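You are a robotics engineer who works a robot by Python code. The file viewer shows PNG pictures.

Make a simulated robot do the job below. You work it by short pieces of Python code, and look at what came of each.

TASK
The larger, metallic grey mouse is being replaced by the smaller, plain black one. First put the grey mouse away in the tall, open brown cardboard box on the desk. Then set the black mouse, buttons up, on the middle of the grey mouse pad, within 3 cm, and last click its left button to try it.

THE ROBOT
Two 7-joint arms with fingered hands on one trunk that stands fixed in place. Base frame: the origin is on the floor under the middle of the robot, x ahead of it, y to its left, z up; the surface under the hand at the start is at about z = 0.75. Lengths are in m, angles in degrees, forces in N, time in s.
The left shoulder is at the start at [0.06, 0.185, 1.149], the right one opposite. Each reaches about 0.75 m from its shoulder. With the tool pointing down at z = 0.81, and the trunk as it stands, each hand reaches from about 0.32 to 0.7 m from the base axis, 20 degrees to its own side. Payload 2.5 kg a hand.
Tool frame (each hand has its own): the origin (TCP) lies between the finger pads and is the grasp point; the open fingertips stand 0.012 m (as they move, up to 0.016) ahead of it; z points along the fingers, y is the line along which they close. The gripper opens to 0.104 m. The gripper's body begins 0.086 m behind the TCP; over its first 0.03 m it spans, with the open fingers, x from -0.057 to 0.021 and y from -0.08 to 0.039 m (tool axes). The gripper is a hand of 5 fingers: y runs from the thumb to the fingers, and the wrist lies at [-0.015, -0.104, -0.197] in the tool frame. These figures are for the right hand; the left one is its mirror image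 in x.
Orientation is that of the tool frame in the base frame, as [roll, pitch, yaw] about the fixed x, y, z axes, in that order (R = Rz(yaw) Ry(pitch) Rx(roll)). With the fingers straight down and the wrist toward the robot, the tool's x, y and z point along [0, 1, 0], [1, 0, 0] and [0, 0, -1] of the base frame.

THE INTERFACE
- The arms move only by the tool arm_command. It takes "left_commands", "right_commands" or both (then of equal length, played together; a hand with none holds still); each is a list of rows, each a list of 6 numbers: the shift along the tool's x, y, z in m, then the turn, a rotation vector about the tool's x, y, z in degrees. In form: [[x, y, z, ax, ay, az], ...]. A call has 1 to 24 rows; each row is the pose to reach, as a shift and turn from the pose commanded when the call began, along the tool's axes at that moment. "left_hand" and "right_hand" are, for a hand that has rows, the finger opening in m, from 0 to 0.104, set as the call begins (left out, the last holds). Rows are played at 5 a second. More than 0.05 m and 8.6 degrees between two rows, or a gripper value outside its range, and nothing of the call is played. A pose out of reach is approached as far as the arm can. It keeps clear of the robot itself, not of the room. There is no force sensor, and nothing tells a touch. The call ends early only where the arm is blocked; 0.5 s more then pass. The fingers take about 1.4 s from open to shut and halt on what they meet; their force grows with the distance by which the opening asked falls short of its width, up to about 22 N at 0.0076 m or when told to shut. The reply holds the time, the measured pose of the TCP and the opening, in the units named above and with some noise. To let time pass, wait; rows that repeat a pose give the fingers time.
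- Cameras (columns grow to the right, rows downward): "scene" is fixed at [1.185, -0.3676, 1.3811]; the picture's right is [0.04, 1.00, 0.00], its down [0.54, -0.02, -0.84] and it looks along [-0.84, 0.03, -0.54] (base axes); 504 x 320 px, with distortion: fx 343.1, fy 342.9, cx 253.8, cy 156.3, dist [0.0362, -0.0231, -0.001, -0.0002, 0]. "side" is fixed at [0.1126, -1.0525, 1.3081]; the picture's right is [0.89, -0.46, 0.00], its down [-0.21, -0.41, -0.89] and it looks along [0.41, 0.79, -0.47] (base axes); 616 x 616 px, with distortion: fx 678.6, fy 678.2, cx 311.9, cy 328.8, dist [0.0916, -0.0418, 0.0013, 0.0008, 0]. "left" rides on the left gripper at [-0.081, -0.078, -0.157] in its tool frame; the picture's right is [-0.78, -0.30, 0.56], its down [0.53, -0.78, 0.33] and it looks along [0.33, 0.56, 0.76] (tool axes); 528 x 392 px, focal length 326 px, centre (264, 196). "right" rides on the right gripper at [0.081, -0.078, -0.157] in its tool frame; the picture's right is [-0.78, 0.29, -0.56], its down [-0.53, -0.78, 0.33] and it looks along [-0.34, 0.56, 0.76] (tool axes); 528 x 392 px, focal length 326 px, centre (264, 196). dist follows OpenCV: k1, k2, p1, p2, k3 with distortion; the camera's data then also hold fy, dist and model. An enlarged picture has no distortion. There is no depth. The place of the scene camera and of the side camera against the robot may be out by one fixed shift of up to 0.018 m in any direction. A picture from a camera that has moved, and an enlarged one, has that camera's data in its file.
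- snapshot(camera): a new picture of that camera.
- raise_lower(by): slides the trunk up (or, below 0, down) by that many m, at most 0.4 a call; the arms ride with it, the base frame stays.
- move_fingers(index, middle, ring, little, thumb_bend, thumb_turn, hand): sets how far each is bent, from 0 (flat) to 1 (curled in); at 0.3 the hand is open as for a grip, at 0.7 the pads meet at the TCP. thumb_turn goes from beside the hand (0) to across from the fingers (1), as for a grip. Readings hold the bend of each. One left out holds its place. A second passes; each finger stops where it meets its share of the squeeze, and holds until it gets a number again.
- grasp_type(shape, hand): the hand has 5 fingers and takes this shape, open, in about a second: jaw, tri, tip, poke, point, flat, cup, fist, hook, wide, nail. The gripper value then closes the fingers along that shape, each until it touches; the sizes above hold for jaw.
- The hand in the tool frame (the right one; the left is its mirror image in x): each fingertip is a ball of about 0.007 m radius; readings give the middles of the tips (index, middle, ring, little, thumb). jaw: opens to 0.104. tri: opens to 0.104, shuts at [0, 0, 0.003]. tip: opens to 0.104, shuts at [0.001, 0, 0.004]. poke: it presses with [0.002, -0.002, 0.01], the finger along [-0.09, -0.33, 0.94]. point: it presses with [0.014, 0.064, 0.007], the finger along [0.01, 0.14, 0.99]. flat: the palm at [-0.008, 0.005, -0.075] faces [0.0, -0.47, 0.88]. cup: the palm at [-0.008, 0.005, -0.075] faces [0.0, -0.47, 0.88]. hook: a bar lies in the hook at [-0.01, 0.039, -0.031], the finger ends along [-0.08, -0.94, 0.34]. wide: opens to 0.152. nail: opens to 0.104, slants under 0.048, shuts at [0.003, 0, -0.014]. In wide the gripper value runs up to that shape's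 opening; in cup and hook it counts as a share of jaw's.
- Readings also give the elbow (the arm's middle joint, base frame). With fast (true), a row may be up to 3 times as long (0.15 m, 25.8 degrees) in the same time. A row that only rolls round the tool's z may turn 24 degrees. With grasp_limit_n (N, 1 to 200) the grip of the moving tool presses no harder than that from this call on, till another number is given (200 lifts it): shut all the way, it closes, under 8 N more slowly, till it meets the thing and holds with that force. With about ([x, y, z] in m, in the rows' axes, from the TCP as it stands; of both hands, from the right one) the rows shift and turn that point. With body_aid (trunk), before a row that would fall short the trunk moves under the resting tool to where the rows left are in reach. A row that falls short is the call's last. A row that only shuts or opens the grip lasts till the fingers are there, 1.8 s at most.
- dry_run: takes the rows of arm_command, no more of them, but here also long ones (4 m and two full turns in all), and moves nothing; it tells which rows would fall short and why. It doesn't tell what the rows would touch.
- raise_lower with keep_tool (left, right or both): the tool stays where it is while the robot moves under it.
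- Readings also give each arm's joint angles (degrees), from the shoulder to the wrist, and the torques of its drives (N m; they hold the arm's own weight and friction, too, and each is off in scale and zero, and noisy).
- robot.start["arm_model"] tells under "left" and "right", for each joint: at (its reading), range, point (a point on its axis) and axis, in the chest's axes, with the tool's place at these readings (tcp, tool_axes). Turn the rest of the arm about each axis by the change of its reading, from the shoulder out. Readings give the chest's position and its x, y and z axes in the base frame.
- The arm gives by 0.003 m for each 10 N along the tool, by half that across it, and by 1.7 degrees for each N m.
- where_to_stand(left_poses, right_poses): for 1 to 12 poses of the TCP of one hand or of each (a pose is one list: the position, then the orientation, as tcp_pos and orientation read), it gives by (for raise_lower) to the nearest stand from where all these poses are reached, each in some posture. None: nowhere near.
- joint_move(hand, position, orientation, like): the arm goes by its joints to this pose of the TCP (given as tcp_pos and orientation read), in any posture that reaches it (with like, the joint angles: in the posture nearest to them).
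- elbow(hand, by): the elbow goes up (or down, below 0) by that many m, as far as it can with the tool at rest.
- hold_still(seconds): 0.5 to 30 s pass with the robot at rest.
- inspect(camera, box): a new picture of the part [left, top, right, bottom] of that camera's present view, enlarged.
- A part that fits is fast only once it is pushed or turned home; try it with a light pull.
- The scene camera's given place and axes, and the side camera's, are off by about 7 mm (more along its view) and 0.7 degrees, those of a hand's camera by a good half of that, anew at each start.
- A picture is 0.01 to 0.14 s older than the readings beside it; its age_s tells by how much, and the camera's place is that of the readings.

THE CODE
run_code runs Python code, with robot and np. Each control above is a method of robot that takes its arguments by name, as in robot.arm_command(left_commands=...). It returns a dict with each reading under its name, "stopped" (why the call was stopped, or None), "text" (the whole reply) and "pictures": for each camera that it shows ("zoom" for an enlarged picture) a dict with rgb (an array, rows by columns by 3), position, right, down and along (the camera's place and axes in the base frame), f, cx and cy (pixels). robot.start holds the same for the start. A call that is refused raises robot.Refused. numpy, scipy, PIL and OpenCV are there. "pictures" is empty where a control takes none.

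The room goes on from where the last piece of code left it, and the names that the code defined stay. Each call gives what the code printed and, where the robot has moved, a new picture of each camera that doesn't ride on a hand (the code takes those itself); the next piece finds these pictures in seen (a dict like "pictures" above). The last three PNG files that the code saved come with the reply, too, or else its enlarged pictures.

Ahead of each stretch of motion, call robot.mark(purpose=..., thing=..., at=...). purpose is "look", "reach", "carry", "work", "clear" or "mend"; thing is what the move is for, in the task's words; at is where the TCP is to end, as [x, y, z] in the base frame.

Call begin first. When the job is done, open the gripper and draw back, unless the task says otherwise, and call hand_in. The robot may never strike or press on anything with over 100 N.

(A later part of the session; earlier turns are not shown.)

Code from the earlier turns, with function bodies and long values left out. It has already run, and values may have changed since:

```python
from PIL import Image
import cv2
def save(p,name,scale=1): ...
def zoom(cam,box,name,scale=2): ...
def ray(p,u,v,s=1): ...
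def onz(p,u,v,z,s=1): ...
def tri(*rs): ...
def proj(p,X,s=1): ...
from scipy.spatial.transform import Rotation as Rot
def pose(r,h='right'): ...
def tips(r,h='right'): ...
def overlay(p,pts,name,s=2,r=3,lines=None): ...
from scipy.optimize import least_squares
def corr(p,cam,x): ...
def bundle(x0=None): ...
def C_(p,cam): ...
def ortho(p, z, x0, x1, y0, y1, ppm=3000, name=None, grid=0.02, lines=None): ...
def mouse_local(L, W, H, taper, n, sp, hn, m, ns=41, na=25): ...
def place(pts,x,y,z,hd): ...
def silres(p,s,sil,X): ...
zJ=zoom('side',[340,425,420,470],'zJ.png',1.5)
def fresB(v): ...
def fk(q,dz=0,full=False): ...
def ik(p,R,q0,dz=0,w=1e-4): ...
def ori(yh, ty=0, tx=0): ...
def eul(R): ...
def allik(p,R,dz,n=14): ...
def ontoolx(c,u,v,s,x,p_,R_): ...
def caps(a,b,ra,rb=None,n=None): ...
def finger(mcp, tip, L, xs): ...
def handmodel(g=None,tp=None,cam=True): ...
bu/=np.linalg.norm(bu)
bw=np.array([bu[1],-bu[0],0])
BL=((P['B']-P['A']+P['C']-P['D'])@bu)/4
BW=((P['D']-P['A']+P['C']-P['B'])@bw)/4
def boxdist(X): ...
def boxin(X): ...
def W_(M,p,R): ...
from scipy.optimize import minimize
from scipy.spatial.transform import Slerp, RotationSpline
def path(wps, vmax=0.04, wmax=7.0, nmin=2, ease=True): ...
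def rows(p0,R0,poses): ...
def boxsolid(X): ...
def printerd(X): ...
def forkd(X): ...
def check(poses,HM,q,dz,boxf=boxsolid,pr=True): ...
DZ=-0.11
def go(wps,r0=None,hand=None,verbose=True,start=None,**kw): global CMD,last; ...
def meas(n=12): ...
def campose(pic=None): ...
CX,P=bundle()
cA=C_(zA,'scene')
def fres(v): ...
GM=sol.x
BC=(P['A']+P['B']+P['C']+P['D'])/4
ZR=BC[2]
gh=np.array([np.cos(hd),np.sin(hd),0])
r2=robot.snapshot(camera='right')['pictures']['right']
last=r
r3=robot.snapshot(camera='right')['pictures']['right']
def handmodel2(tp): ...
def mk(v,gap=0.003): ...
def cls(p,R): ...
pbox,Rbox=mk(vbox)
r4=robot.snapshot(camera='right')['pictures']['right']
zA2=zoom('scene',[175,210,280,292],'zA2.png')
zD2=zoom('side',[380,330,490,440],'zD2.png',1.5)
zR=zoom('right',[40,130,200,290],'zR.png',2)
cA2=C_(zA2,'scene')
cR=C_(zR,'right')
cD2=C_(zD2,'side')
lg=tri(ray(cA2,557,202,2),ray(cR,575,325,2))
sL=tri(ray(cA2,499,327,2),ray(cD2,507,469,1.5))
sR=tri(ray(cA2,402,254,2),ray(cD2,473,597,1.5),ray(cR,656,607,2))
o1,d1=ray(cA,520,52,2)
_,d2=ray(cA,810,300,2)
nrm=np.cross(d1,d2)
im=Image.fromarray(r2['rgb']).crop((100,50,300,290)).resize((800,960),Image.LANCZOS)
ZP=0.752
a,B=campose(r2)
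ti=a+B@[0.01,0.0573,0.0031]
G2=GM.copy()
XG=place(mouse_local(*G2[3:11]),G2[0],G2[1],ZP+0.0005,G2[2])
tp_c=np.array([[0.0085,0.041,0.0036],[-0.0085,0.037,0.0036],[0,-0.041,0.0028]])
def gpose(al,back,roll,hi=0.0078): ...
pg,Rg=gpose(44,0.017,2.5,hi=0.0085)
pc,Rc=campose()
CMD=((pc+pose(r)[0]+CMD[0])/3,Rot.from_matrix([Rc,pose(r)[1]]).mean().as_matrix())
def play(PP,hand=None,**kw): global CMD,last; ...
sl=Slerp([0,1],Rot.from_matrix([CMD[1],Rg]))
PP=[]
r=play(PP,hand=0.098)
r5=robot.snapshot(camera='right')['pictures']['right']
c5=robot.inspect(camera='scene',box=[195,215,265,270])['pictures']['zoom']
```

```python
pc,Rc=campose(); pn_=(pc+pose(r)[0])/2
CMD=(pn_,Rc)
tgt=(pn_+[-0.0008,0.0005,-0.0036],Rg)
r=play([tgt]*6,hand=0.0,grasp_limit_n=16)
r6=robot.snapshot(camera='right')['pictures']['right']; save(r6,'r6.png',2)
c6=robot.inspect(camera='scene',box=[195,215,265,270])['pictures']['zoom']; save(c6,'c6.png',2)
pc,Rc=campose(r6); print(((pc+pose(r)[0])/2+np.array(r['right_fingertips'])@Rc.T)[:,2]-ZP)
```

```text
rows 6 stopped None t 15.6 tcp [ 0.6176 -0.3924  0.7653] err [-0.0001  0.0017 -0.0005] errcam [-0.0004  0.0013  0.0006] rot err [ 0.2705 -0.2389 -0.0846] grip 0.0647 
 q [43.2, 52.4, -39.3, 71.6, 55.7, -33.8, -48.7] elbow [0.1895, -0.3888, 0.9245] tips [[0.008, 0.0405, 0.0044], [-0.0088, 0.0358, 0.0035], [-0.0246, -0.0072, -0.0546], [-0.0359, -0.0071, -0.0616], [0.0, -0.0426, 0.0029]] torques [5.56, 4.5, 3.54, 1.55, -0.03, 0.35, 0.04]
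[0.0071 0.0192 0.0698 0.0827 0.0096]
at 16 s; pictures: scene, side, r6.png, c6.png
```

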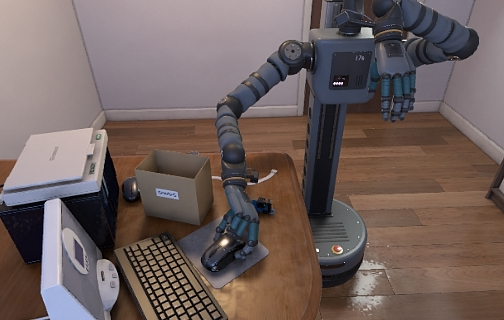

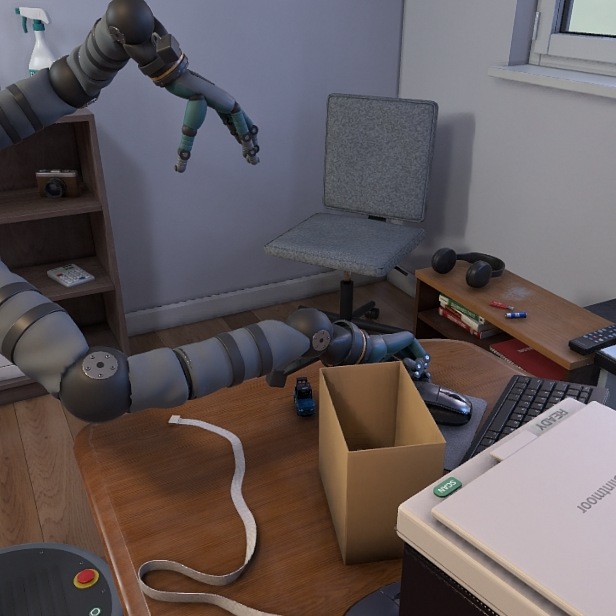

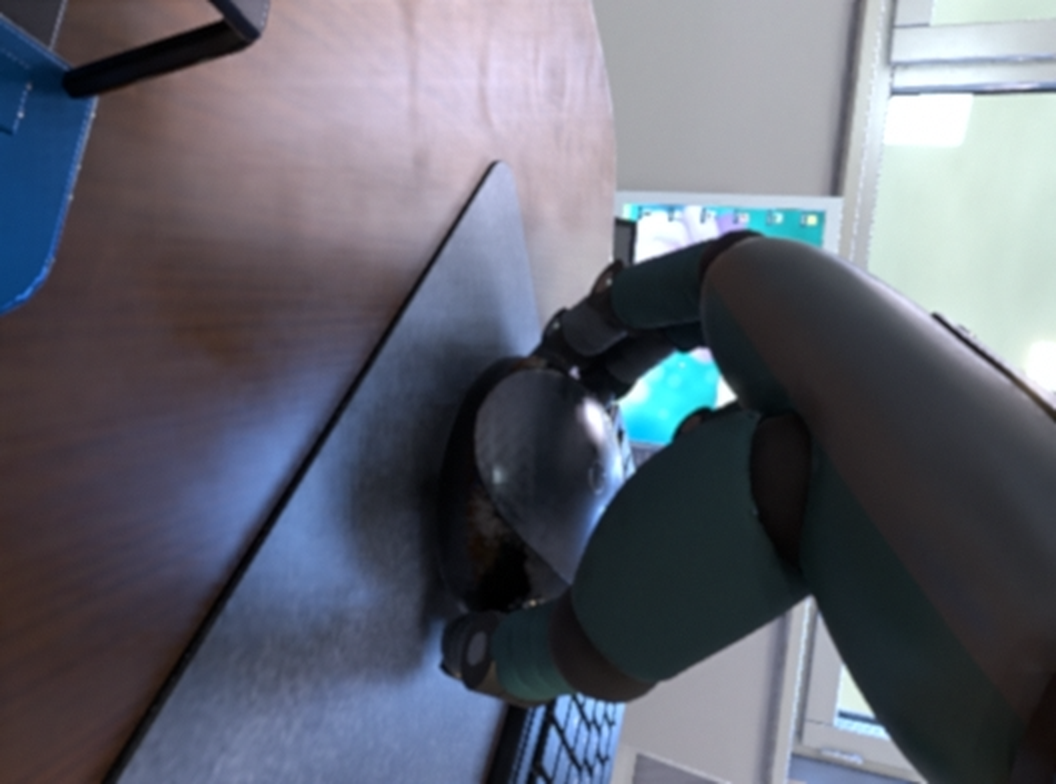

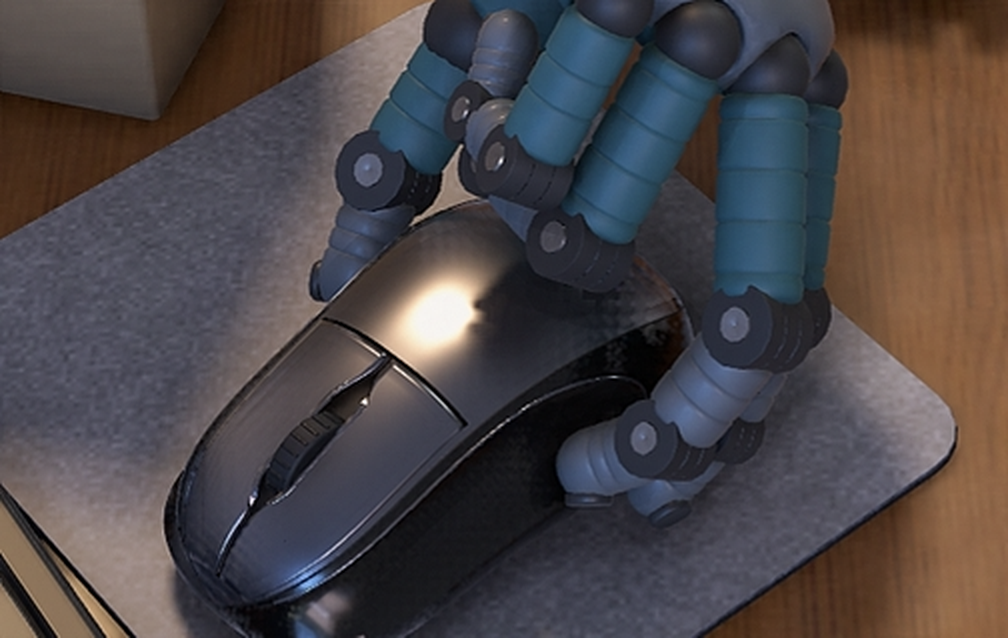

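```python
pgrip=(pc+pose(r)[0])/2; Rgrip=Rot.from_matrix([Rc,pose(r)[1]]).mean().as_matrix()
Mg=((XG-pgrip)@Rgrip); tpg=np.array(r['right_fingertips'])
robot.mark(purpose='carry',thing='grey mouse',at=[float(a) for a in pbox])
p0=CMD[0]
r=play([(p0+[0,0,z],Rg) for z in (0.004,0.011,0.02,0.028)])
r7=robot.snapshot(camera='right')['pictures']['right']; save(r7,'r7.png',2)
pc,Rc=campose(r7); pn_=(pc+pose(r)[0])/2
c7=robot.inspect(camera='scene',box=[185,200,275,280])['pictures']['zoom']; overlay(C_(c7,'scene'),W_(Mg,pn_,Rc)[::3],'c7.png',2,1)
s7=robot.inspect(camera='side',box=[380,330,490,440])['pictures']['zoom']; overlay(C_(s7,'side'),W_(Mg,pn_,Rc)[::3],'s7.png',1.5,1)
```

```text
rows 4 stopped None t 16.9 tcp [ 0.6159 -0.3937  0.794 ] err [-0.0018  0.0004  0.0002] errcam [-0.0012  0.0008 -0.0004] rot err [ 0.1484  0.0534 -0.0298] grip 0.0599 
 q [45.5, 54.1, -38.6, 74.6, 55.9, -38.4, -47.5] elbow [0.193, -0.3958, 0.9316] tips [[0.0095, 0.0406, 0.0046], [-0.0088, 0.0328, 0.004], [-0.025, -0.0055, -0.0641], [-0.0358, -0.0072, -0.0694], [-0.0002, -0.0396, 0.0031]] torques [7.43, 4.59, 5.15, 2.16, -0.1, 1.04, 0.05]
at 17 s; pictures: scene, side, r7.png, c7.png, s7.png
```

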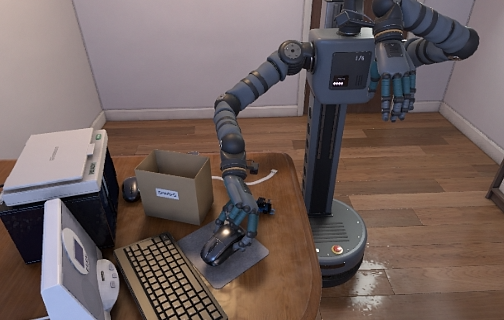

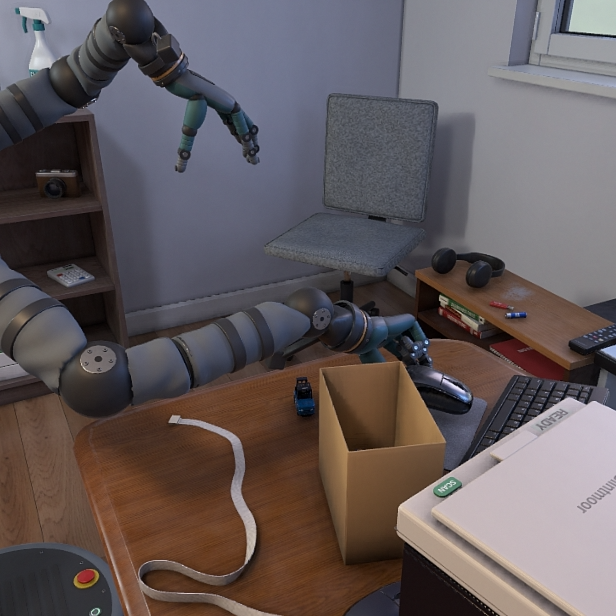

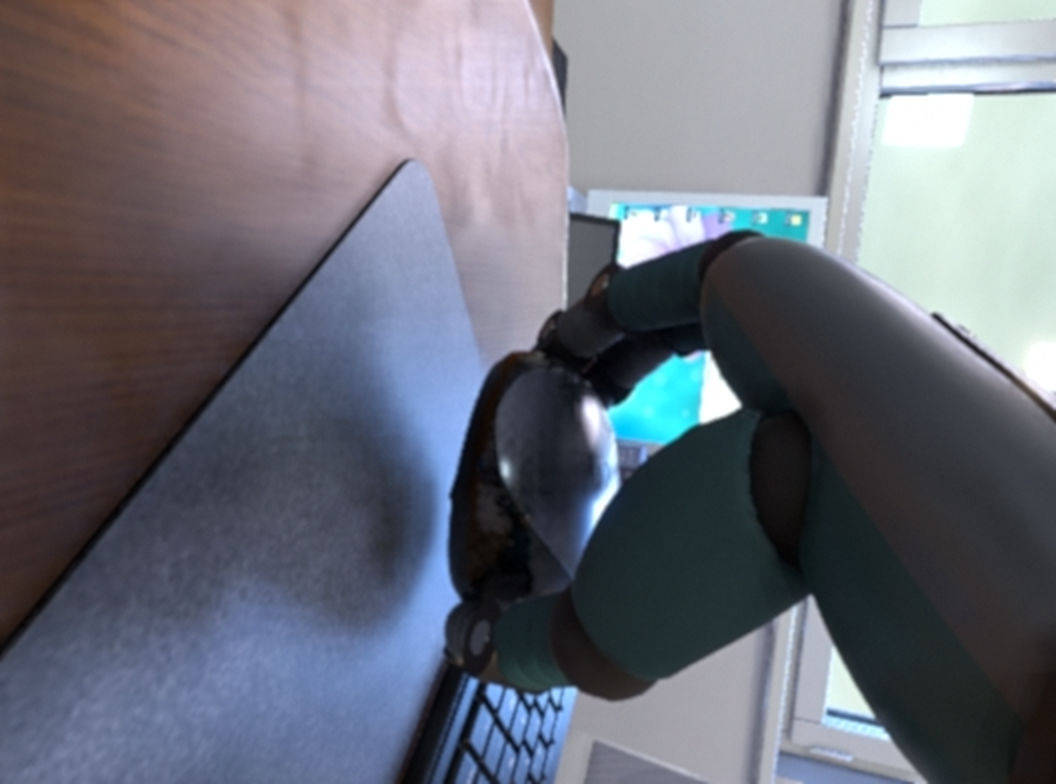

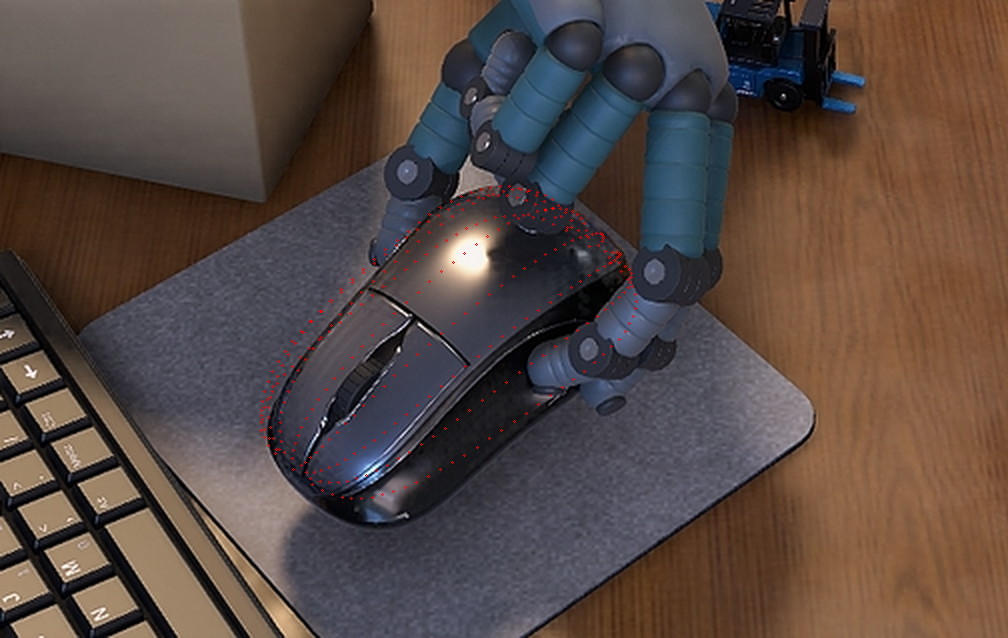

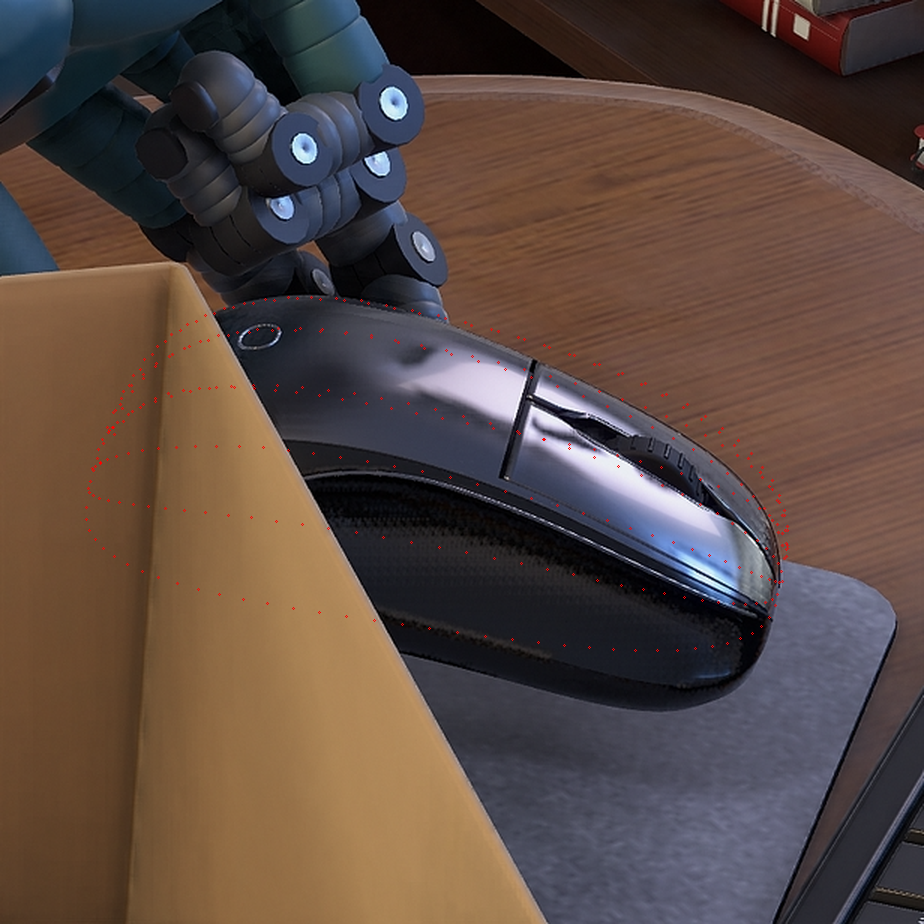

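```python
sa=robot.inspect(camera='side',box=[380,330,490,440])['pictures']['zoom']
r=robot.hold_still(seconds=1.0); last=r
print(r['clock'],r['right_grip_width'],r['right_fingertips'],r['right_bend'],r['right_tcp_pos'])
sb=robot.inspect(camera='side',box=[380,330,490,440])['pictures']['zoom']
def shift(a,b,u,v,w=14):
    A=cv2.cvtColor(a['rgb'],cv2.COLOR_RGB2GRAY);B=cv2.cvtColor(b['rgb'],cv2.COLOR_RGB2GRAY)
    m=cv2.matchTemplate(B[v-w-30:v+w+30,u-w-30:u+w+30],A[v-w:v+w,u-w:u+w],cv2.TM_CCOEFF_NORMED); _,mx,_,l=cv2.minMaxLoc(m); return l[0]-30,l[1]-30,round(mx,2)
for u,v in ((173,224),(354,266),(500,408)): print(shift(s7,sa,u,v),shift(sa,sb,u,v))
save(sb,'s8.png',1.5)
c8=robot.inspect(camera='scene',box=[185,200,275,280])['pictures']['zoom']; save(c8,'c8.png',2)
```

```text
17.9 0.0599 [[0.0095, 0.0406, 0.0046], [-0.0088, 0.0328, 0.004], [-0.0249, -0.0057, -0.0653], [-0.0371, -0.0048, -0.0699], [-0.0002, -0.0396, 0.0031]] [0.45, 0.5, 1.0, 1.0, 0.47, 0.99] [0.616, -0.3937, 0.7937]
(0, 0, 1.0) (0, 1, 0.95)
(0, 0, 1.0) (0, 1, 0.99)
(0, 0, 1.0) (0, 1, 0.98)
at 18 s; pictures: scene, side, s8.png, c8.png
```

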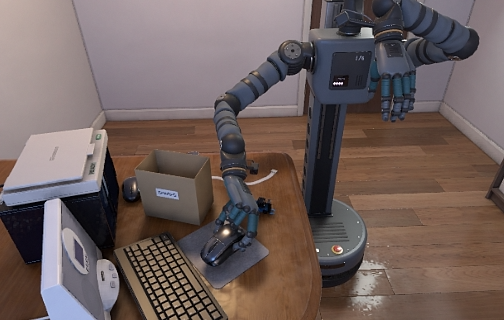

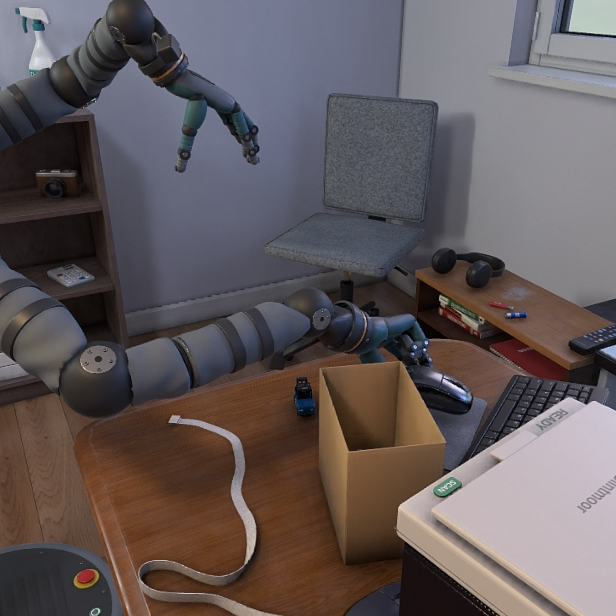

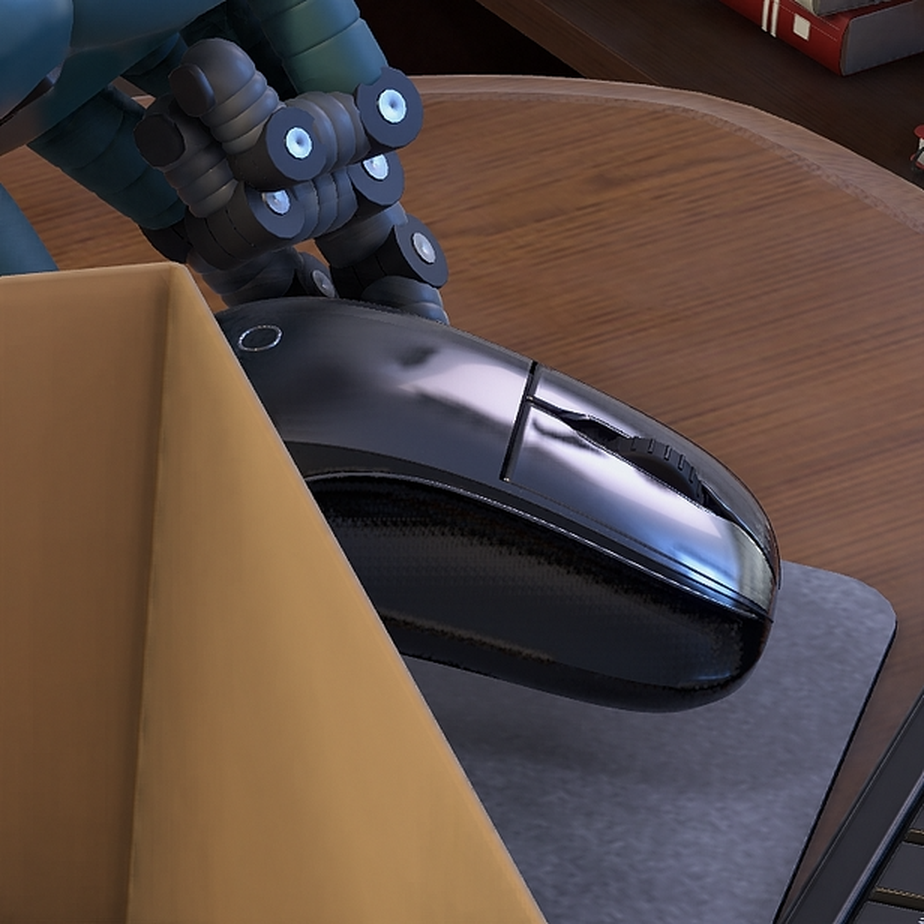

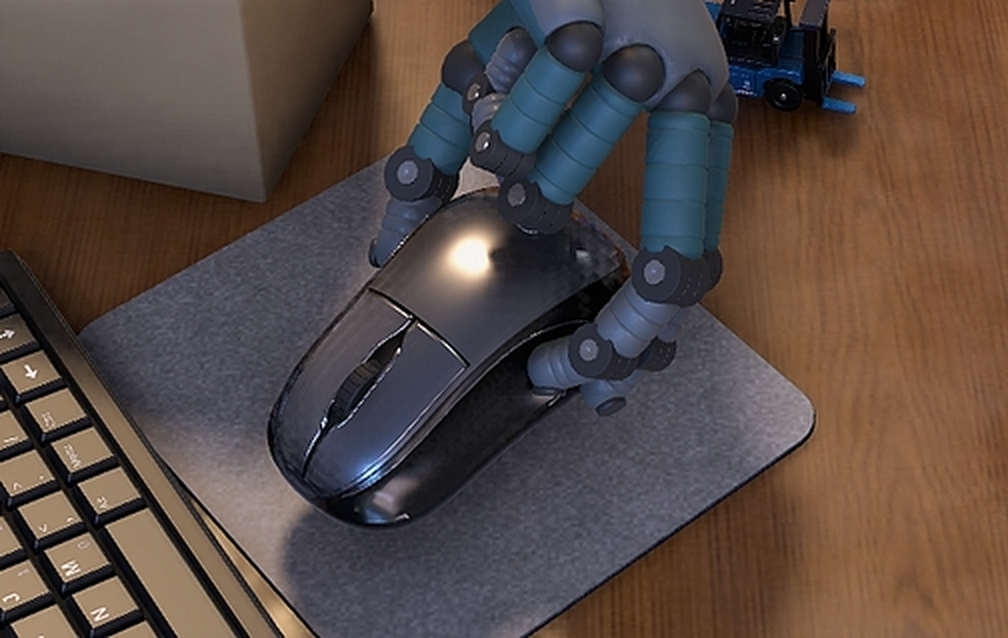

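```python
Mloc=mouse_local(*G2[3:11])
Rz=Rot.from_euler('z',G2[2],degrees=True).as_matrix(); o2=np.r_[G2[:2],ZP+0.0005]
FL={'logo':(lg[0]-o2)@Rz,'sL':(sL[0]-o2)@Rz,'sR':(sR[0]-o2)@Rz,'sM':(tri(ray(cA2,445,279,2),ray(cD2,498,510,1.5))[0]-o2)@Rz}
print(FL)
def fitpose(obs,sils,p0,R0,Mloc=Mloc,FL=FL):
    def f(v):
        R=Rot.from_rotvec(v[3:]).as_matrix()@R0; p=p0+v[:3]; r=[]
        for n,c,s,uv in obs:
            o,d=ray(c,*uv,s); w=p+R@FL[n]-o; r+=list((w-d*(w@d))/0.0006)
        X=Mloc@R.T+p
        for c,s,sil in sils: r+=list(silres(c,s,sil,X)/0.0015)
        return np.array(r+list(v[3:]/0.5))
    s=least_squares(f,np.zeros(6),x_scale=[.01]*3+[.1]*3); print('res',np.abs(s.fun).max().round(2),s.fun.std().round(2))
    return p0+s.x[:3],Rot.from_rotvec(s.x[3:]).as_matrix()@R0
c8c=C_(c8,'scene'); s8c=C_(sb,'side')
pM,RM=fitpose([('sL',c8c,2,(468,365)),('sR',c8c,2,(370,289)),('sM',c8c,2,(413,315)),('sL',s8c,1.5,(534,363)),('sR',s8c,1.5,(502,479)),('sM',s8c,1.5,(527,398)),('logo',s8c,1.5,(259,338))],
 [(c8c,2,[(267,435),(280,395),(320,342),(300,490),(345,520),(385,525),(420,512),(470,470),(625,265)]),(s8c,1.5,[(300,297),(450,325),(620,408),(730,480),(780,570),(765,660),(720,700),(660,712),(560,695),(420,660)])],o2+[0,0,0.028],Rz)
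print(pM,eul(RM))
pc,Rc=campose(); pn_=(pc+pose(r)[0])/2
Mg=((Mloc@RM.T+pM)-pn_)@Rc; pMt=(pM-pn_)@Rc; RMt=Rc.T@RM
print('mouse in tool',pMt,RMt[:,0],Mg.min(0),Mg.max(0))
tpg=np.array(r['right_fingertips']); Hg=handmodel2(tpg)
tpo=tpg.copy(); tpo[0,1]=tpo[1,1]=0.047; tpo[4,1]=-0.048; Ho=handmodel2(tpo); Ml=Mg[::2]
for yaw in (15,25,30,35,40,45):
    f=lambda u:-min(cls(*mk([u[0]*.01,u[1]*.01,yaw,u[2]*10,u[3]*10])))+0.00003*(u[2]**2+u[3]**2)
    s=minimize(f,np.zeros(4),method='Nelder-Mead',options=dict(maxfev=500,initial_simplex=np.vstack([np.zeros(4),np.eye(4)*0.6])))
    v=[s.x[0]*.01,s.x[1]*.01,yaw,s.x[2]*10,s.x[3]*10]; p,R=mk(v)
    print(np.round(v,4),np.round(cls(p,R),4),p,'nose dir',R@RMt[:,0])
```

```text
{'logo': array([-0.0364, -0.0009,  0.0352]), 'sL': array([0.0084, 0.0205, 0.0343]), 'sR': array([ 0.0088, -0.0202,  0.0341]), 'sM': array([ 0.0097, -0.0006,  0.0394])}
res 1.43 0.57
[ 0.6271 -0.4054  0.7768] [ -2.7274   8.0997 -46.1307]
mouse in tool [-0.0002 -0.0012  0.023 ] [-0.6163 -0.0108  0.7874] [-0.0499 -0.0335 -0.0337] [0.0327 0.0332 0.0651]
[-0.0005  0.0082 15.     -2.4365 -0.9958] [0.0029 0.0029 0.0029] [ 0.4628 -0.5343  0.8186] nose dir [-0.6485  0.0311 -0.7606]
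[-0.0022  0.0072 25.     -1.2733  0.3964] [0.0028 0.0028 0.0028] [ 0.4612 -0.5356  0.8194] nose dir [-0.6309 -0.0611 -0.7734]
[ 0.0025  0.0056 30.     -0.1961  1.2976] [0.0021 0.0021 0.0021] [ 0.4612 -0.5306  0.82  ] nose dir [-0.6114 -0.1007 -0.7848]
[ 0.0023  0.0035 35.     -1.453  -1.5941] [0.0012 0.0012 0.0012] [ 0.4591 -0.5302  0.8191] nose dir [-0.605  -0.1966 -0.7715]
[ 0.0008  0.0013 40.      0.0936 -0.4437] [0.0005 0.0005 0.0005] [ 0.4566 -0.5309  0.8201] nose dir [-0.572  -0.2261 -0.7885]
[ 0.0052 -0.0009 45.      0.3313 -1.1134] [0. 0. 0.] [ 0.4559 -0.5261  0.8202] nose dir [-0.543  -0.2818 -0.791 ]
at 18 s; pictures: none, as the robot has not moved
```

```python
vbox=[-0.001,0.007,25,-1.3,0.4]; pbox,Rbox=mk(vbox); print(pbox,cls(pbox,Rbox))
pabove=pbox.copy(); pabove[2]=0.985
HM=np.vstack([Hg,np.hstack([Ml,np.zeros((len(Ml),1))])])
CMD=((pn_+CMD[0])/2,Rc)
WP=[(np.array([0.608,-0.40,0.895]),ori(27,-39)),(np.array([0.55,-0.46,0.985]),ori(-28,-20)),(pabove,Rbox)]
PP=path([CMD]+WP,vmax=0.033,wmax=7.3)
q=check(PP,HM,np.array(r['right_joint angles']),DZ)
dr=robot.dry_run(right_commands=rows(*CMD,PP))['text']; print(dr)
assert 'every row is in reach' in dr and min(boxsolid(W_(HM,p,R)).min() for p,R in PP)>0.015
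robot.mark(purpose='carry',thing='grey mouse',at=[float(a) for a in pbox])
r=play(PP)
r9=robot.snapshot(camera='right')['pictures']['right']; pc,Rc=campose(r9); pn_=(pc+pose(r)[0])/2; save(r9,'r9.png',2)
c9=robot.inspect(camera='scene',box=[120,95,230,200])['pictures']['zoom']; overlay(C_(c9,'scene'),W_(Mg,pn_,Rc)[::3],'c9.png',2,1)
s9=robot.inspect(camera='side',box=[290,270,480,460])['pictures']['zoom']; overlay(C_(s9,'side'),W_(Mg,pn_,Rc)[::3],'s9.png',1.5,1)
```

```text
[ 0.4614 -0.5344  0.8193] (np.float64(0.0026741341053825723), np.float64(0.0026741341053825723), np.float64(0.002631361764052695))
0 [ 0.616 -0.394  0.812] box 0.043 arm-box 0.048 prn 0.218 fork 0.067 desk 0.038 [ 48.  53. -38.  75.  53. -43. -43.] 0.0000
1 [ 0.614 -0.396  0.849] box 0.067 arm-box 0.079 prn 0.213 fork 0.102 desk 0.073 [ 53.  53. -38.  77.  48. -52. -35.] 0.0000
2 [ 0.611 -0.398  0.88 ] box 0.065 arm-box 0.104 prn 0.206 fork 0.120 desk 0.101 [ 59.  52. -38.  78.  44. -61. -30.] 0.0000
3 [ 0.607 -0.401  0.9  ] box 0.061 arm-box 0.120 prn 0.197 fork 0.134 desk 0.120 [ 63.  50. -39.  77.  41. -68. -25.] 0.0000
4 [ 0.602 -0.405  0.917] box 0.058 arm-box 0.131 prn 0.189 fork 0.147 desk 0.135 [ 67.  48. -39.  75.  38. -74. -21.] 0.0000
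5 [ 0.596 -0.411  0.933] box 0.054 arm-box 0.141 prn 0.181 fork 0.161 desk 0.148 [ 71.  46. -39.  73.  36. -79. -16.] 0.0000
6 [ 0.59  -0.418  0.948] box 0.047 arm-box 0.149 prn 0.175 fork 0.173 desk 0.160 [ 74.  45. -39.  70.  33. -84. -12.] 0.0000
7 [ 0.582 -0.426  0.96 ] box 0.042 arm-box 0.157 prn 0.168 fork 0.183 desk 0.171 [ 77.  44. -39.  67.  31. -88.  -8.] 0.0000
8 [ 0.574 -0.435  0.971] box 0.041 arm-box 0.163 prn 0.161 fork 0.192 desk 0.178 [ 80.  43. -39.  64.  29. -91.  -3.] 0.0000
9 [ 0.566 -0.444  0.979] box 0.040 arm-box 0.169 prn 0.156 fork 0.199 desk 0.184 [ 82.  42. -39.  61.  26. -94.   1.] 0.0000
10 [ 0.558 -0.452  0.984] box 0.038 arm-box 0.172 prn 0.152 fork 0.204 desk 0.186 [ 84.  42. -39.  59.  24. -96.   6.] 0.0000
11 [ 0.549 -0.461  0.985] box 0.036 arm-box 0.174 prn 0.150 fork 0.206 desk 0.185 [ 84.  42. -38.  58.  22. -98.  11.] 0.0000
12 [ 0.54  -0.469  0.985] box 0.032 arm-box 0.174 prn 0.148 fork 0.207 desk 0.183 [  85.   43.  -38.   57.   21. -100.   17.] 0.0000
13 [ 0.531 -0.478  0.985] box 0.030 arm-box 0.175 prn 0.145 fork 0.208 desk 0.181 [  84.   43.  -37.   58.   19. -102.   22.] 0.0000
14 [ 0.521 -0.486  0.985] box 0.029 arm-box 0.175 prn 0.136 fork 0.209 desk 0.179 [  84.   44.  -36.   58.   18. -104.   27.] 0.0000
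15 [ 0.51  -0.495  0.985] box 0.027 arm-box 0.175 prn 0.129 fork 0.210 desk 0.177 [  83.   45.  -35.   59.   16. -106.   32.] 0.0000
16 [ 0.499 -0.505  0.985] box 0.025 arm-box 0.175 prn 0.122 fork 0.212 desk 0.175 [  83.   47.  -34.   59.   15. -108.   38.] 0.0000
17 [ 0.487 -0.514  0.985] box 0.023 arm-box 0.176 prn 0.115 fork 0.214 desk 0.174 [  82.   48.  -33.   60.   14. -110.   42.] 0.0000
18 [ 0.475 -0.524  0.985] box 0.022 arm-box 0.177 prn 0.109 fork 0.217 desk 0.172 [  82.   49.  -31.   60.   12. -112.   47.] 0.0000
19 [ 0.466 -0.531  0.985] box 0.021 arm-box 0.183 prn 0.105 fork 0.220 desk 0.171 [  83.   52.  -35.   60.   16. -113.   53.] 0.0000
20 [ 0.461 -0.534  0.985] box 0.020 arm-box 0.188 prn 0.103 fork 0.222 desk 0.171 [  85.   54.  -39.   60.   20. -113.   57.] 0.0000
every row is in reach
right fingertips at the last pose, as now bent (base frame): [[0.476, -0.573, 0.979], [0.457, -0.569, 0.98], [0.438, -0.533, 1.05], [0.426, -0.535, 1.055], [0.457, -0.496, 0.981]]
rows 21 stopped None t 22.7 tcp [ 0.4626 -0.5355  0.9842] err [ 0.0012 -0.0011 -0.0008] errcam [ 0.0022 -0.0012 -0.0008] rot err [ 0.1053 -0.1443  0.0893] grip 0.06 
 q [81.1, 51.0, -29.4, 61.3, 11.5, -114.9, 52.3] elbow [0.2355, -0.3893, 1.0271] tips [[0.0076, 0.0395, 0.0036], [-0.0088, 0.0328, 0.004], [-0.0251, -0.0044, -0.0654], [-0.0371, -0.0048, -0.0699], [0.0005, -0.0383, 0.0035]] torques [7.29, 0.89, 1.73, 2.67, -0.68, 0.44, -0.01]
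at 23 s; pictures: scene, side, r9.png, c9.png, s9.png
```

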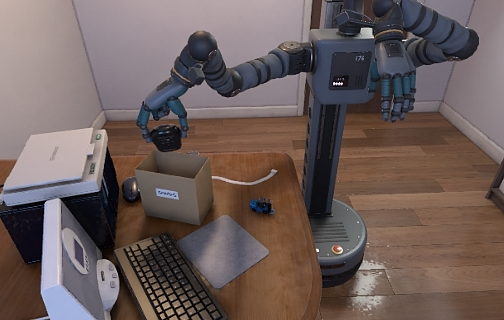

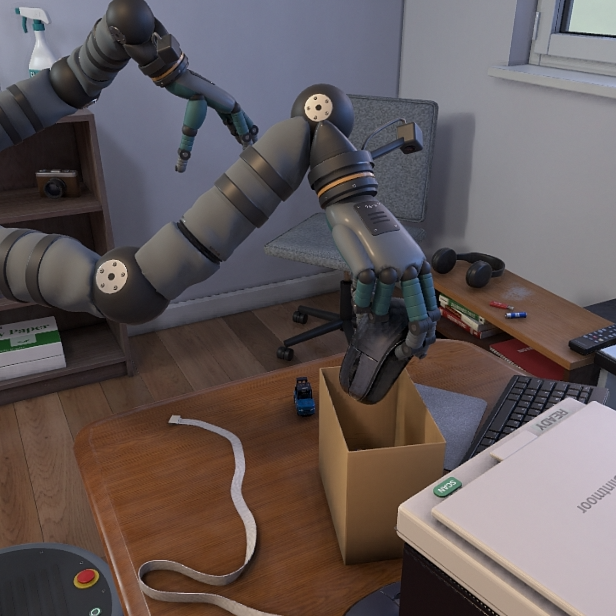

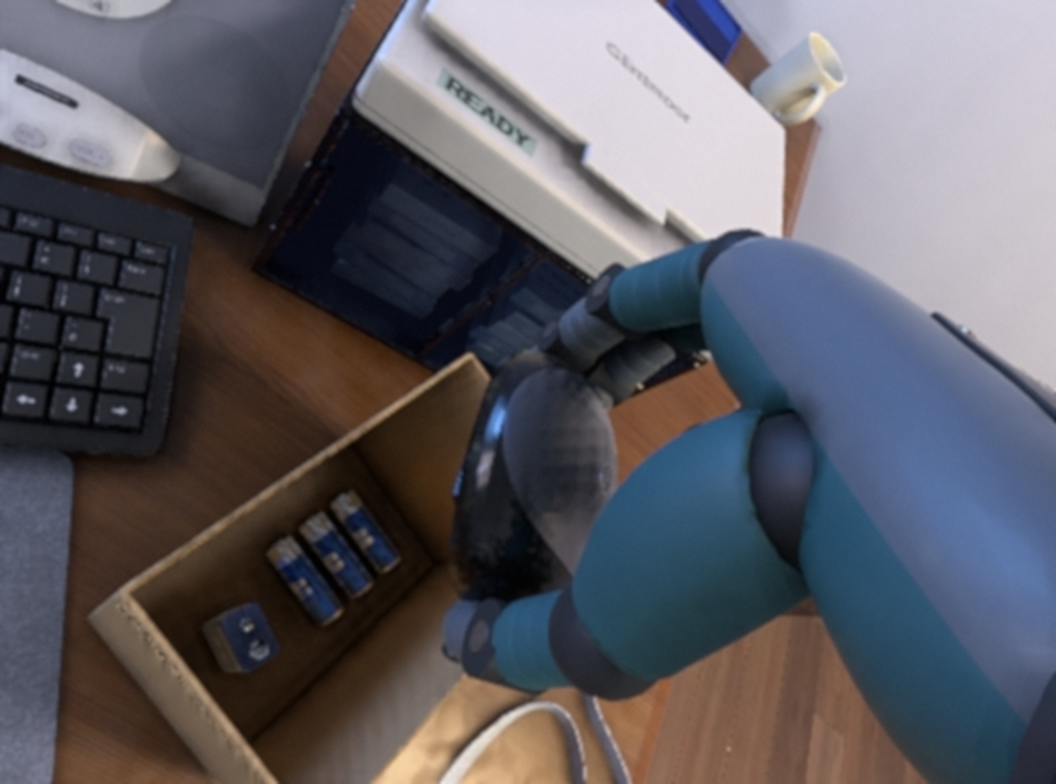

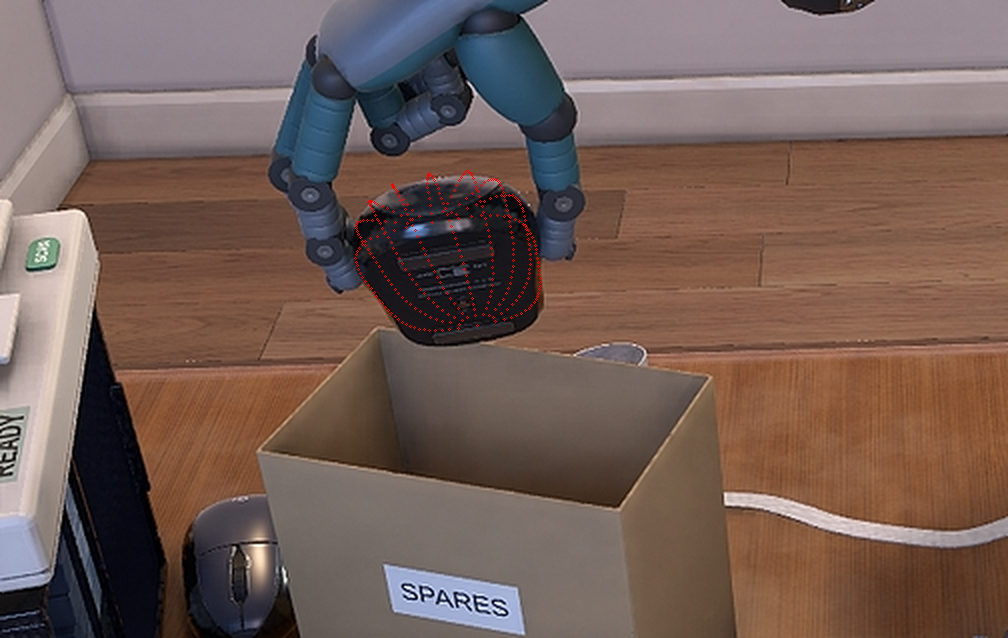

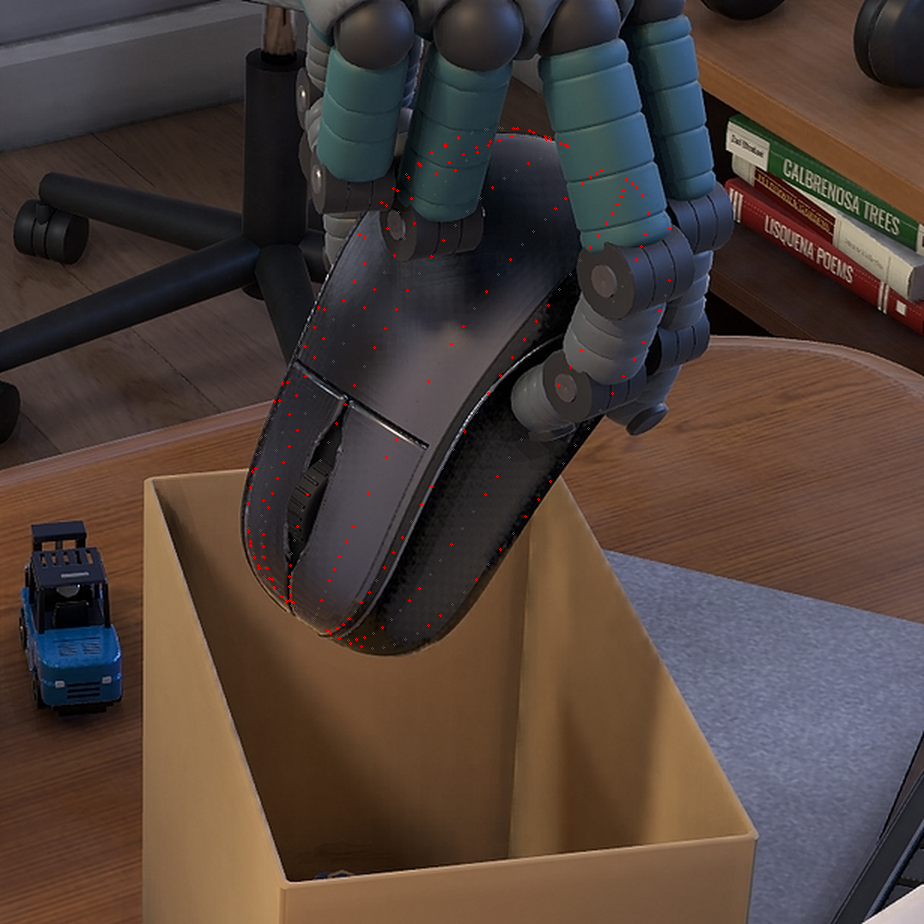

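```python
zS=zoom('right',[60,210,240,390],'zS.png',2); cS=C_(zS,'right'); c9r=C_(r9,'right')
def bx(X): d=np.array(X)-BC; return np.array([d@bu,d@bw,X[2]])
print('rim C',bx(onz(c9r,125,592,ZR,2)),'rim D',bx(onz(c9r,470,355,ZR,2)),BL,BW)
print('floor A',bx(onz(c9r,437,563,0.753,2)),'floor D',bx(onz(c9r,358,445,0.753,2)),'floor B',bx(onz(c9r,251,742,0.753,2)))
cJ=C_(zJ,'side')
X,e=tri(ray(cJ,232,490,1.5),ray(c9r,257,648,2)); print('9V',bx(X),e)
X,e=tri(ray(cJ,232,490,1.5),ray(c9r,246,626,2)); print('9V',bx(X),e)
for uv in ((280,545),(328,618),(312,520),(358,590),(343,497),(388,565)): print('AA',bx(onz(c9r,*uv,0.762,2)))
print('mouse lowest',bx(W_(Mg,pbox,Rbox)[np.argmin(W_(Mg,pbox,Rbox)[:,2])]))
```

```text
zS.png (392, 528, 3) 711.2 512.3 -30.5
rim C [0.0792 0.0517 0.9005] rim D [-0.078   0.0524  0.9005] 0.07858292081577535 0.048902172625614054
floor A [-0.0753 -0.0427  0.753 ] floor D [-0.0788  0.047   0.753 ] floor B [ 0.0611 -0.0441  0.753 ]
9V [ 0.0434 -0.0041  0.8025] [0.0022, 0.0022]
9V [0.0428 0.0014 0.8014] [0.0077, 0.0077]
AA [-0.0035  0.0267  0.762 ]
AA [-0.0007 -0.0211  0.762 ]
AA [-0.0253  0.0272  0.762 ]
AA [-0.0227 -0.0204  0.762 ]
AA [-0.0477  0.0271  0.762 ]
AA [-0.0453 -0.0211  0.762 ]
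mouse lowest [-0.0182 -0.0239  0.755 ]
at 23 s; pictures: zS.png
```

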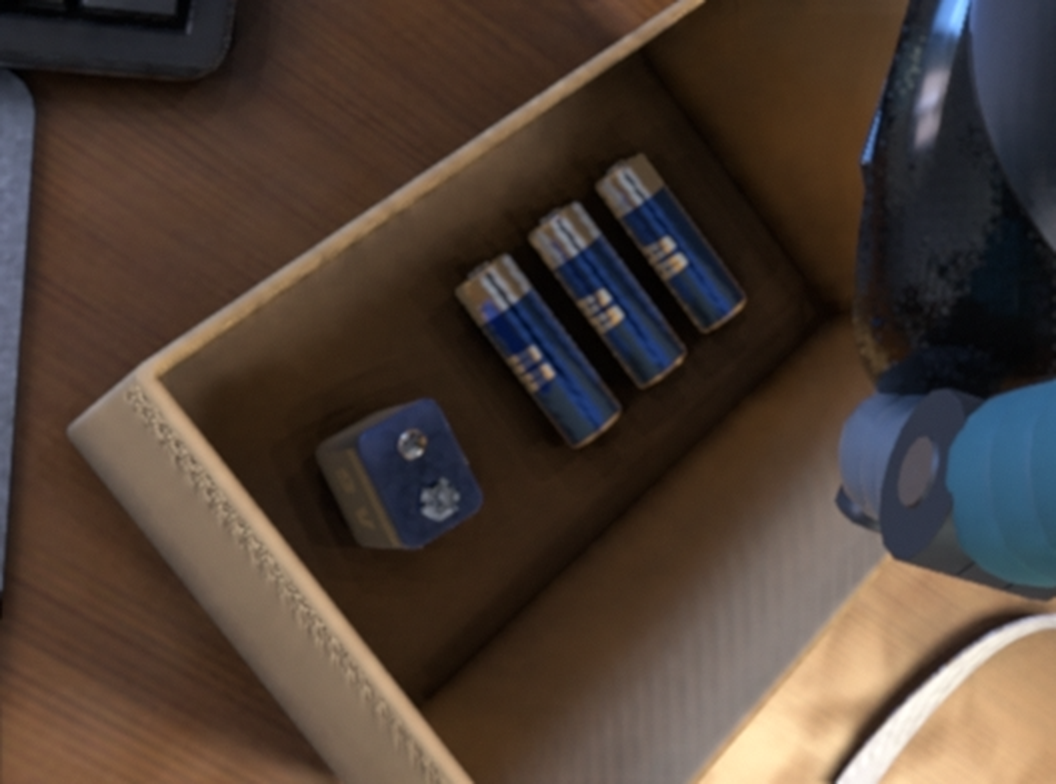

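```python
c9c=C_(c9,'scene'); s9c=C_(s9,'side')
pM,RM=fitpose([('sL',s9c,1.5,(427,448)),('sR',s9c,1.5,(295,361)),('sM',s9c,1.5,(345,399))],
 [(c9c,2,[(354,245),(365,212),(400,187),(450,176),(495,178),(525,198),(540,230),(543,300),(525,332),(470,343),(430,345),(400,333),(370,285)]),(s9c,1.5,[(240,520),(255,450),(335,260),(250,570),(290,615),(345,645),(395,657),(440,640),(500,555),(580,445),(520,133)])],pn_+Rc@pMt,Rc@RMt)
Mg=((Mloc@RM.T+pM)-pn_)@Rc; pMt=(pM-pn_)@Rc; RMt=Rc.T@RM; Ml=Mg[::2]
print('mouse in tool',pMt,RMt[:,0],RMt[:,1],Mg.min(0),Mg.max(0))
tpg=np.array(r['right_fingertips']); Hg=handmodel2(tpg); tpo=tpg.copy(); tpo[0,1]=0.046; tpo[1,1]=0.045; tpo[4,1]=-0.046; Ho=handmodel2(tpo)
def nine(X):
    d=X[:,:3]-BC; v=np.stack([np.abs(d@bu-0.044)-0.009,np.abs(d@bw-0.002)-0.0135,X[:,2]-0.803],1)
    return (np.linalg.norm(np.maximum(v,0),axis=1)+np.minimum(v.max(1),0)-(X[:,3] if X.shape[1]>3 else 0)).min()
GAP=0.017
for yaw in (0,5,10,15,20):
  for uu in (-0.006,-0.012):
    f=lambda u:-min(cls(*mk([uu,u[0]*.01,yaw,u[1]*10,u[2]*10],GAP)))+0.0002*(u[1]**2+u[2]**2)
    s=minimize(f,np.zeros(3),method='Nelder-Mead',options=dict(maxfev=400,initial_simplex=np.vstack([np.zeros(3),np.eye(3)*0.6])))
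    v=[uu,s.x[0]*.01,yaw,s.x[1]*10,s.x[2]*10]; p,R=mk(v,GAP); X=W_(Ml,p,R)
    q,e=ik(p,R,np.array(r['right_joint angles']),DZ,w=1e-3); nd=R@RMt[:,0]
    print(np.round(v,4),np.round(cls(p,R),4),'9V %.3f %.3f'%(nine(X),nine(W_(Ho,p,R))),'umax %.3f'%((X-BC)@bu).max(),'nose uw %.2f %.2f'%(nd@bu,nd@bw),'roll %.2f'%(R@RMt[:,1])[2],p,q.round(0))
```

```text
res 1.75 0.64
mouse in tool [-0.0009 -0.0024  0.0249] [-0.5922 -0.0011  0.8058] [0.0764 0.9954 0.0574] [-0.0499 -0.0348 -0.0321] [0.0307 0.0319 0.0679]
[-0.006   0.0109  0.     -4.7553 -4.0478] [0.0039 0.0039 0.0039] 9V 0.011 0.016 umax 0.029 nose uw -0.06 -0.66 roll 0.01 [ 0.4636 -0.5404  0.8338] [  68.   42.  -32.   43.    4. -107.   81.]
[ -0.012    0.0108   0.      -4.78   -14.6423] [0.0039 0.0039 0.0039] 9V 0.020 0.008 umax 0.023 nose uw -0.20 -0.66 roll 0.19 [ 0.4617 -0.5461  0.8333] [  65.   41.  -37.   47.   -2. -108.   84.]
[-0.006   0.0104  5.     -4.2095 -5.0053] [0.0038 0.0038 0.0038] 9V 0.012 0.016 umax 0.030 nose uw -0.13 -0.64 roll 0.02 [ 0.4632 -0.5402  0.8341] [  63.   45.  -31.   52.    5. -108.   79.]
[ -0.012    0.0103   5.      -5.1378 -16.1159] [0.0038 0.0038 0.0038] 9V 0.020 0.006 umax 0.025 nose uw -0.28 -0.64 roll 0.21 [ 0.4612 -0.5459  0.8328] [  61.   44.  -37.   55.   -1. -108.   82.]
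[-0.006   0.0099 10.     -3.5836 -5.565 ] [0.004 0.004 0.004] 9V 0.014 0.016 umax 0.030 nose uw -0.19 -0.62 roll 0.03 [ 0.4626 -0.5401  0.8345] [  59.   47.  -29.   59.    7. -107.   77.]
[ -0.012    0.0098  10.      -5.5901 -17.0838] [0.004 0.004 0.004] 9V 0.021 0.005 umax 0.025 nose uw -0.35 -0.61 roll 0.23 [ 0.4607 -0.5457  0.8324] [  57.   47.  -36.   61.    0. -107.   80.]
[-0.006   0.0094 15.     -3.3733 -5.3466] [0.0039 0.0039 0.0039] 9V 0.016 0.016 umax 0.031 nose uw -0.24 -0.60 roll 0.03 [ 0.4622 -0.5399  0.8346] [  56.   50.  -28.   64.   10. -106.   74.]
[ -0.012    0.0093  15.      -6.4136 -16.2451] [0.0038 0.0038 0.0038] 9V 0.021 0.006 umax 0.026 nose uw -0.39 -0.59 roll 0.21 [ 0.4602 -0.5456  0.8319] [  55.   49.  -35.   66.    3. -106.   77.]
[-0.006   0.0089 20.     -3.2243 -4.4937] [0.0037 0.0037 0.0037] 9V 0.017 0.017 umax 0.031 nose uw -0.28 -0.58 roll 0.02 [ 0.4617 -0.5398  0.8348] [  53.   52.  -27.   68.   13. -104.   71.]
[ -0.012    0.0088  20.      -7.0384 -14.6793] [0.0037 0.0037 0.0037] 9V 0.022 0.007 umax 0.027 nose uw -0.42 -0.57 roll 0.19 [ 0.4598 -0.5454  0.8317] [  52.   52.  -34.   70.    6. -104.   74.]
at 23 s; pictures: none, as the robot has not moved
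```

```python
vbox=[-0.0065,0.0106,4,-4.3,-4.5]; pbox,Rbox=mk(vbox,GAP); print(pbox,cls(pbox,Rbox))
CMD=((pn_*2+CMD[0])/3,Rc)
pmid=pbox.copy(); pmid[2]=0.905
PP=path([CMD,(pmid,Rbox)],vmax=0.022,wmax=6)
Ml4=np.hstack([Ml,np.zeros((len(Ml),1))])
for p,R in PP: print(p,np.round(cls(p,R)[1:],4))
for z in (0.88,0.86,0.845): print(z,np.round(cls(np.r_[pbox[:2],z],Rbox),4))
print(robot.dry_run(right_commands=rows(*CMD,PP+[(pbox,Rbox),(np.r_[pbox[:2],0.93],Rbox)]))['text'])
```

```text
[ 0.4632 -0.5408  0.8341] (np.float64(0.00310601848976968), np.float64(0.00390155602917828), np.float64(0.0038004017620363803))
[ 0.4626 -0.5358  0.9758] [0.0658 0.0156]
[ 0.4628 -0.537   0.9585] [0.0503 0.0053]
[ 0.4629 -0.5382  0.9413] [0.0359 0.0036]
[ 0.463  -0.5394  0.924 ] [0.0242 0.0037]
[ 0.4631 -0.5403  0.911 ] [0.0192 0.0038]
[ 0.4632 -0.5408  0.905 ] [0.0187 0.0039]
0.88 [0.0048 0.0121 0.0038]
0.86 [0.0035 0.0072 0.0038]
0.845 [0.0031 0.0039 0.0038]
every row is in reach
right fingertips at the last pose, as now bent (base frame): [[0.46, -0.581, 0.928], [0.446, -0.57, 0.929], [0.445, -0.527, 0.996], [0.434, -0.523, 1.001], [0.472, -0.503, 0.923]]
at 23 s; pictures: scene, side
```

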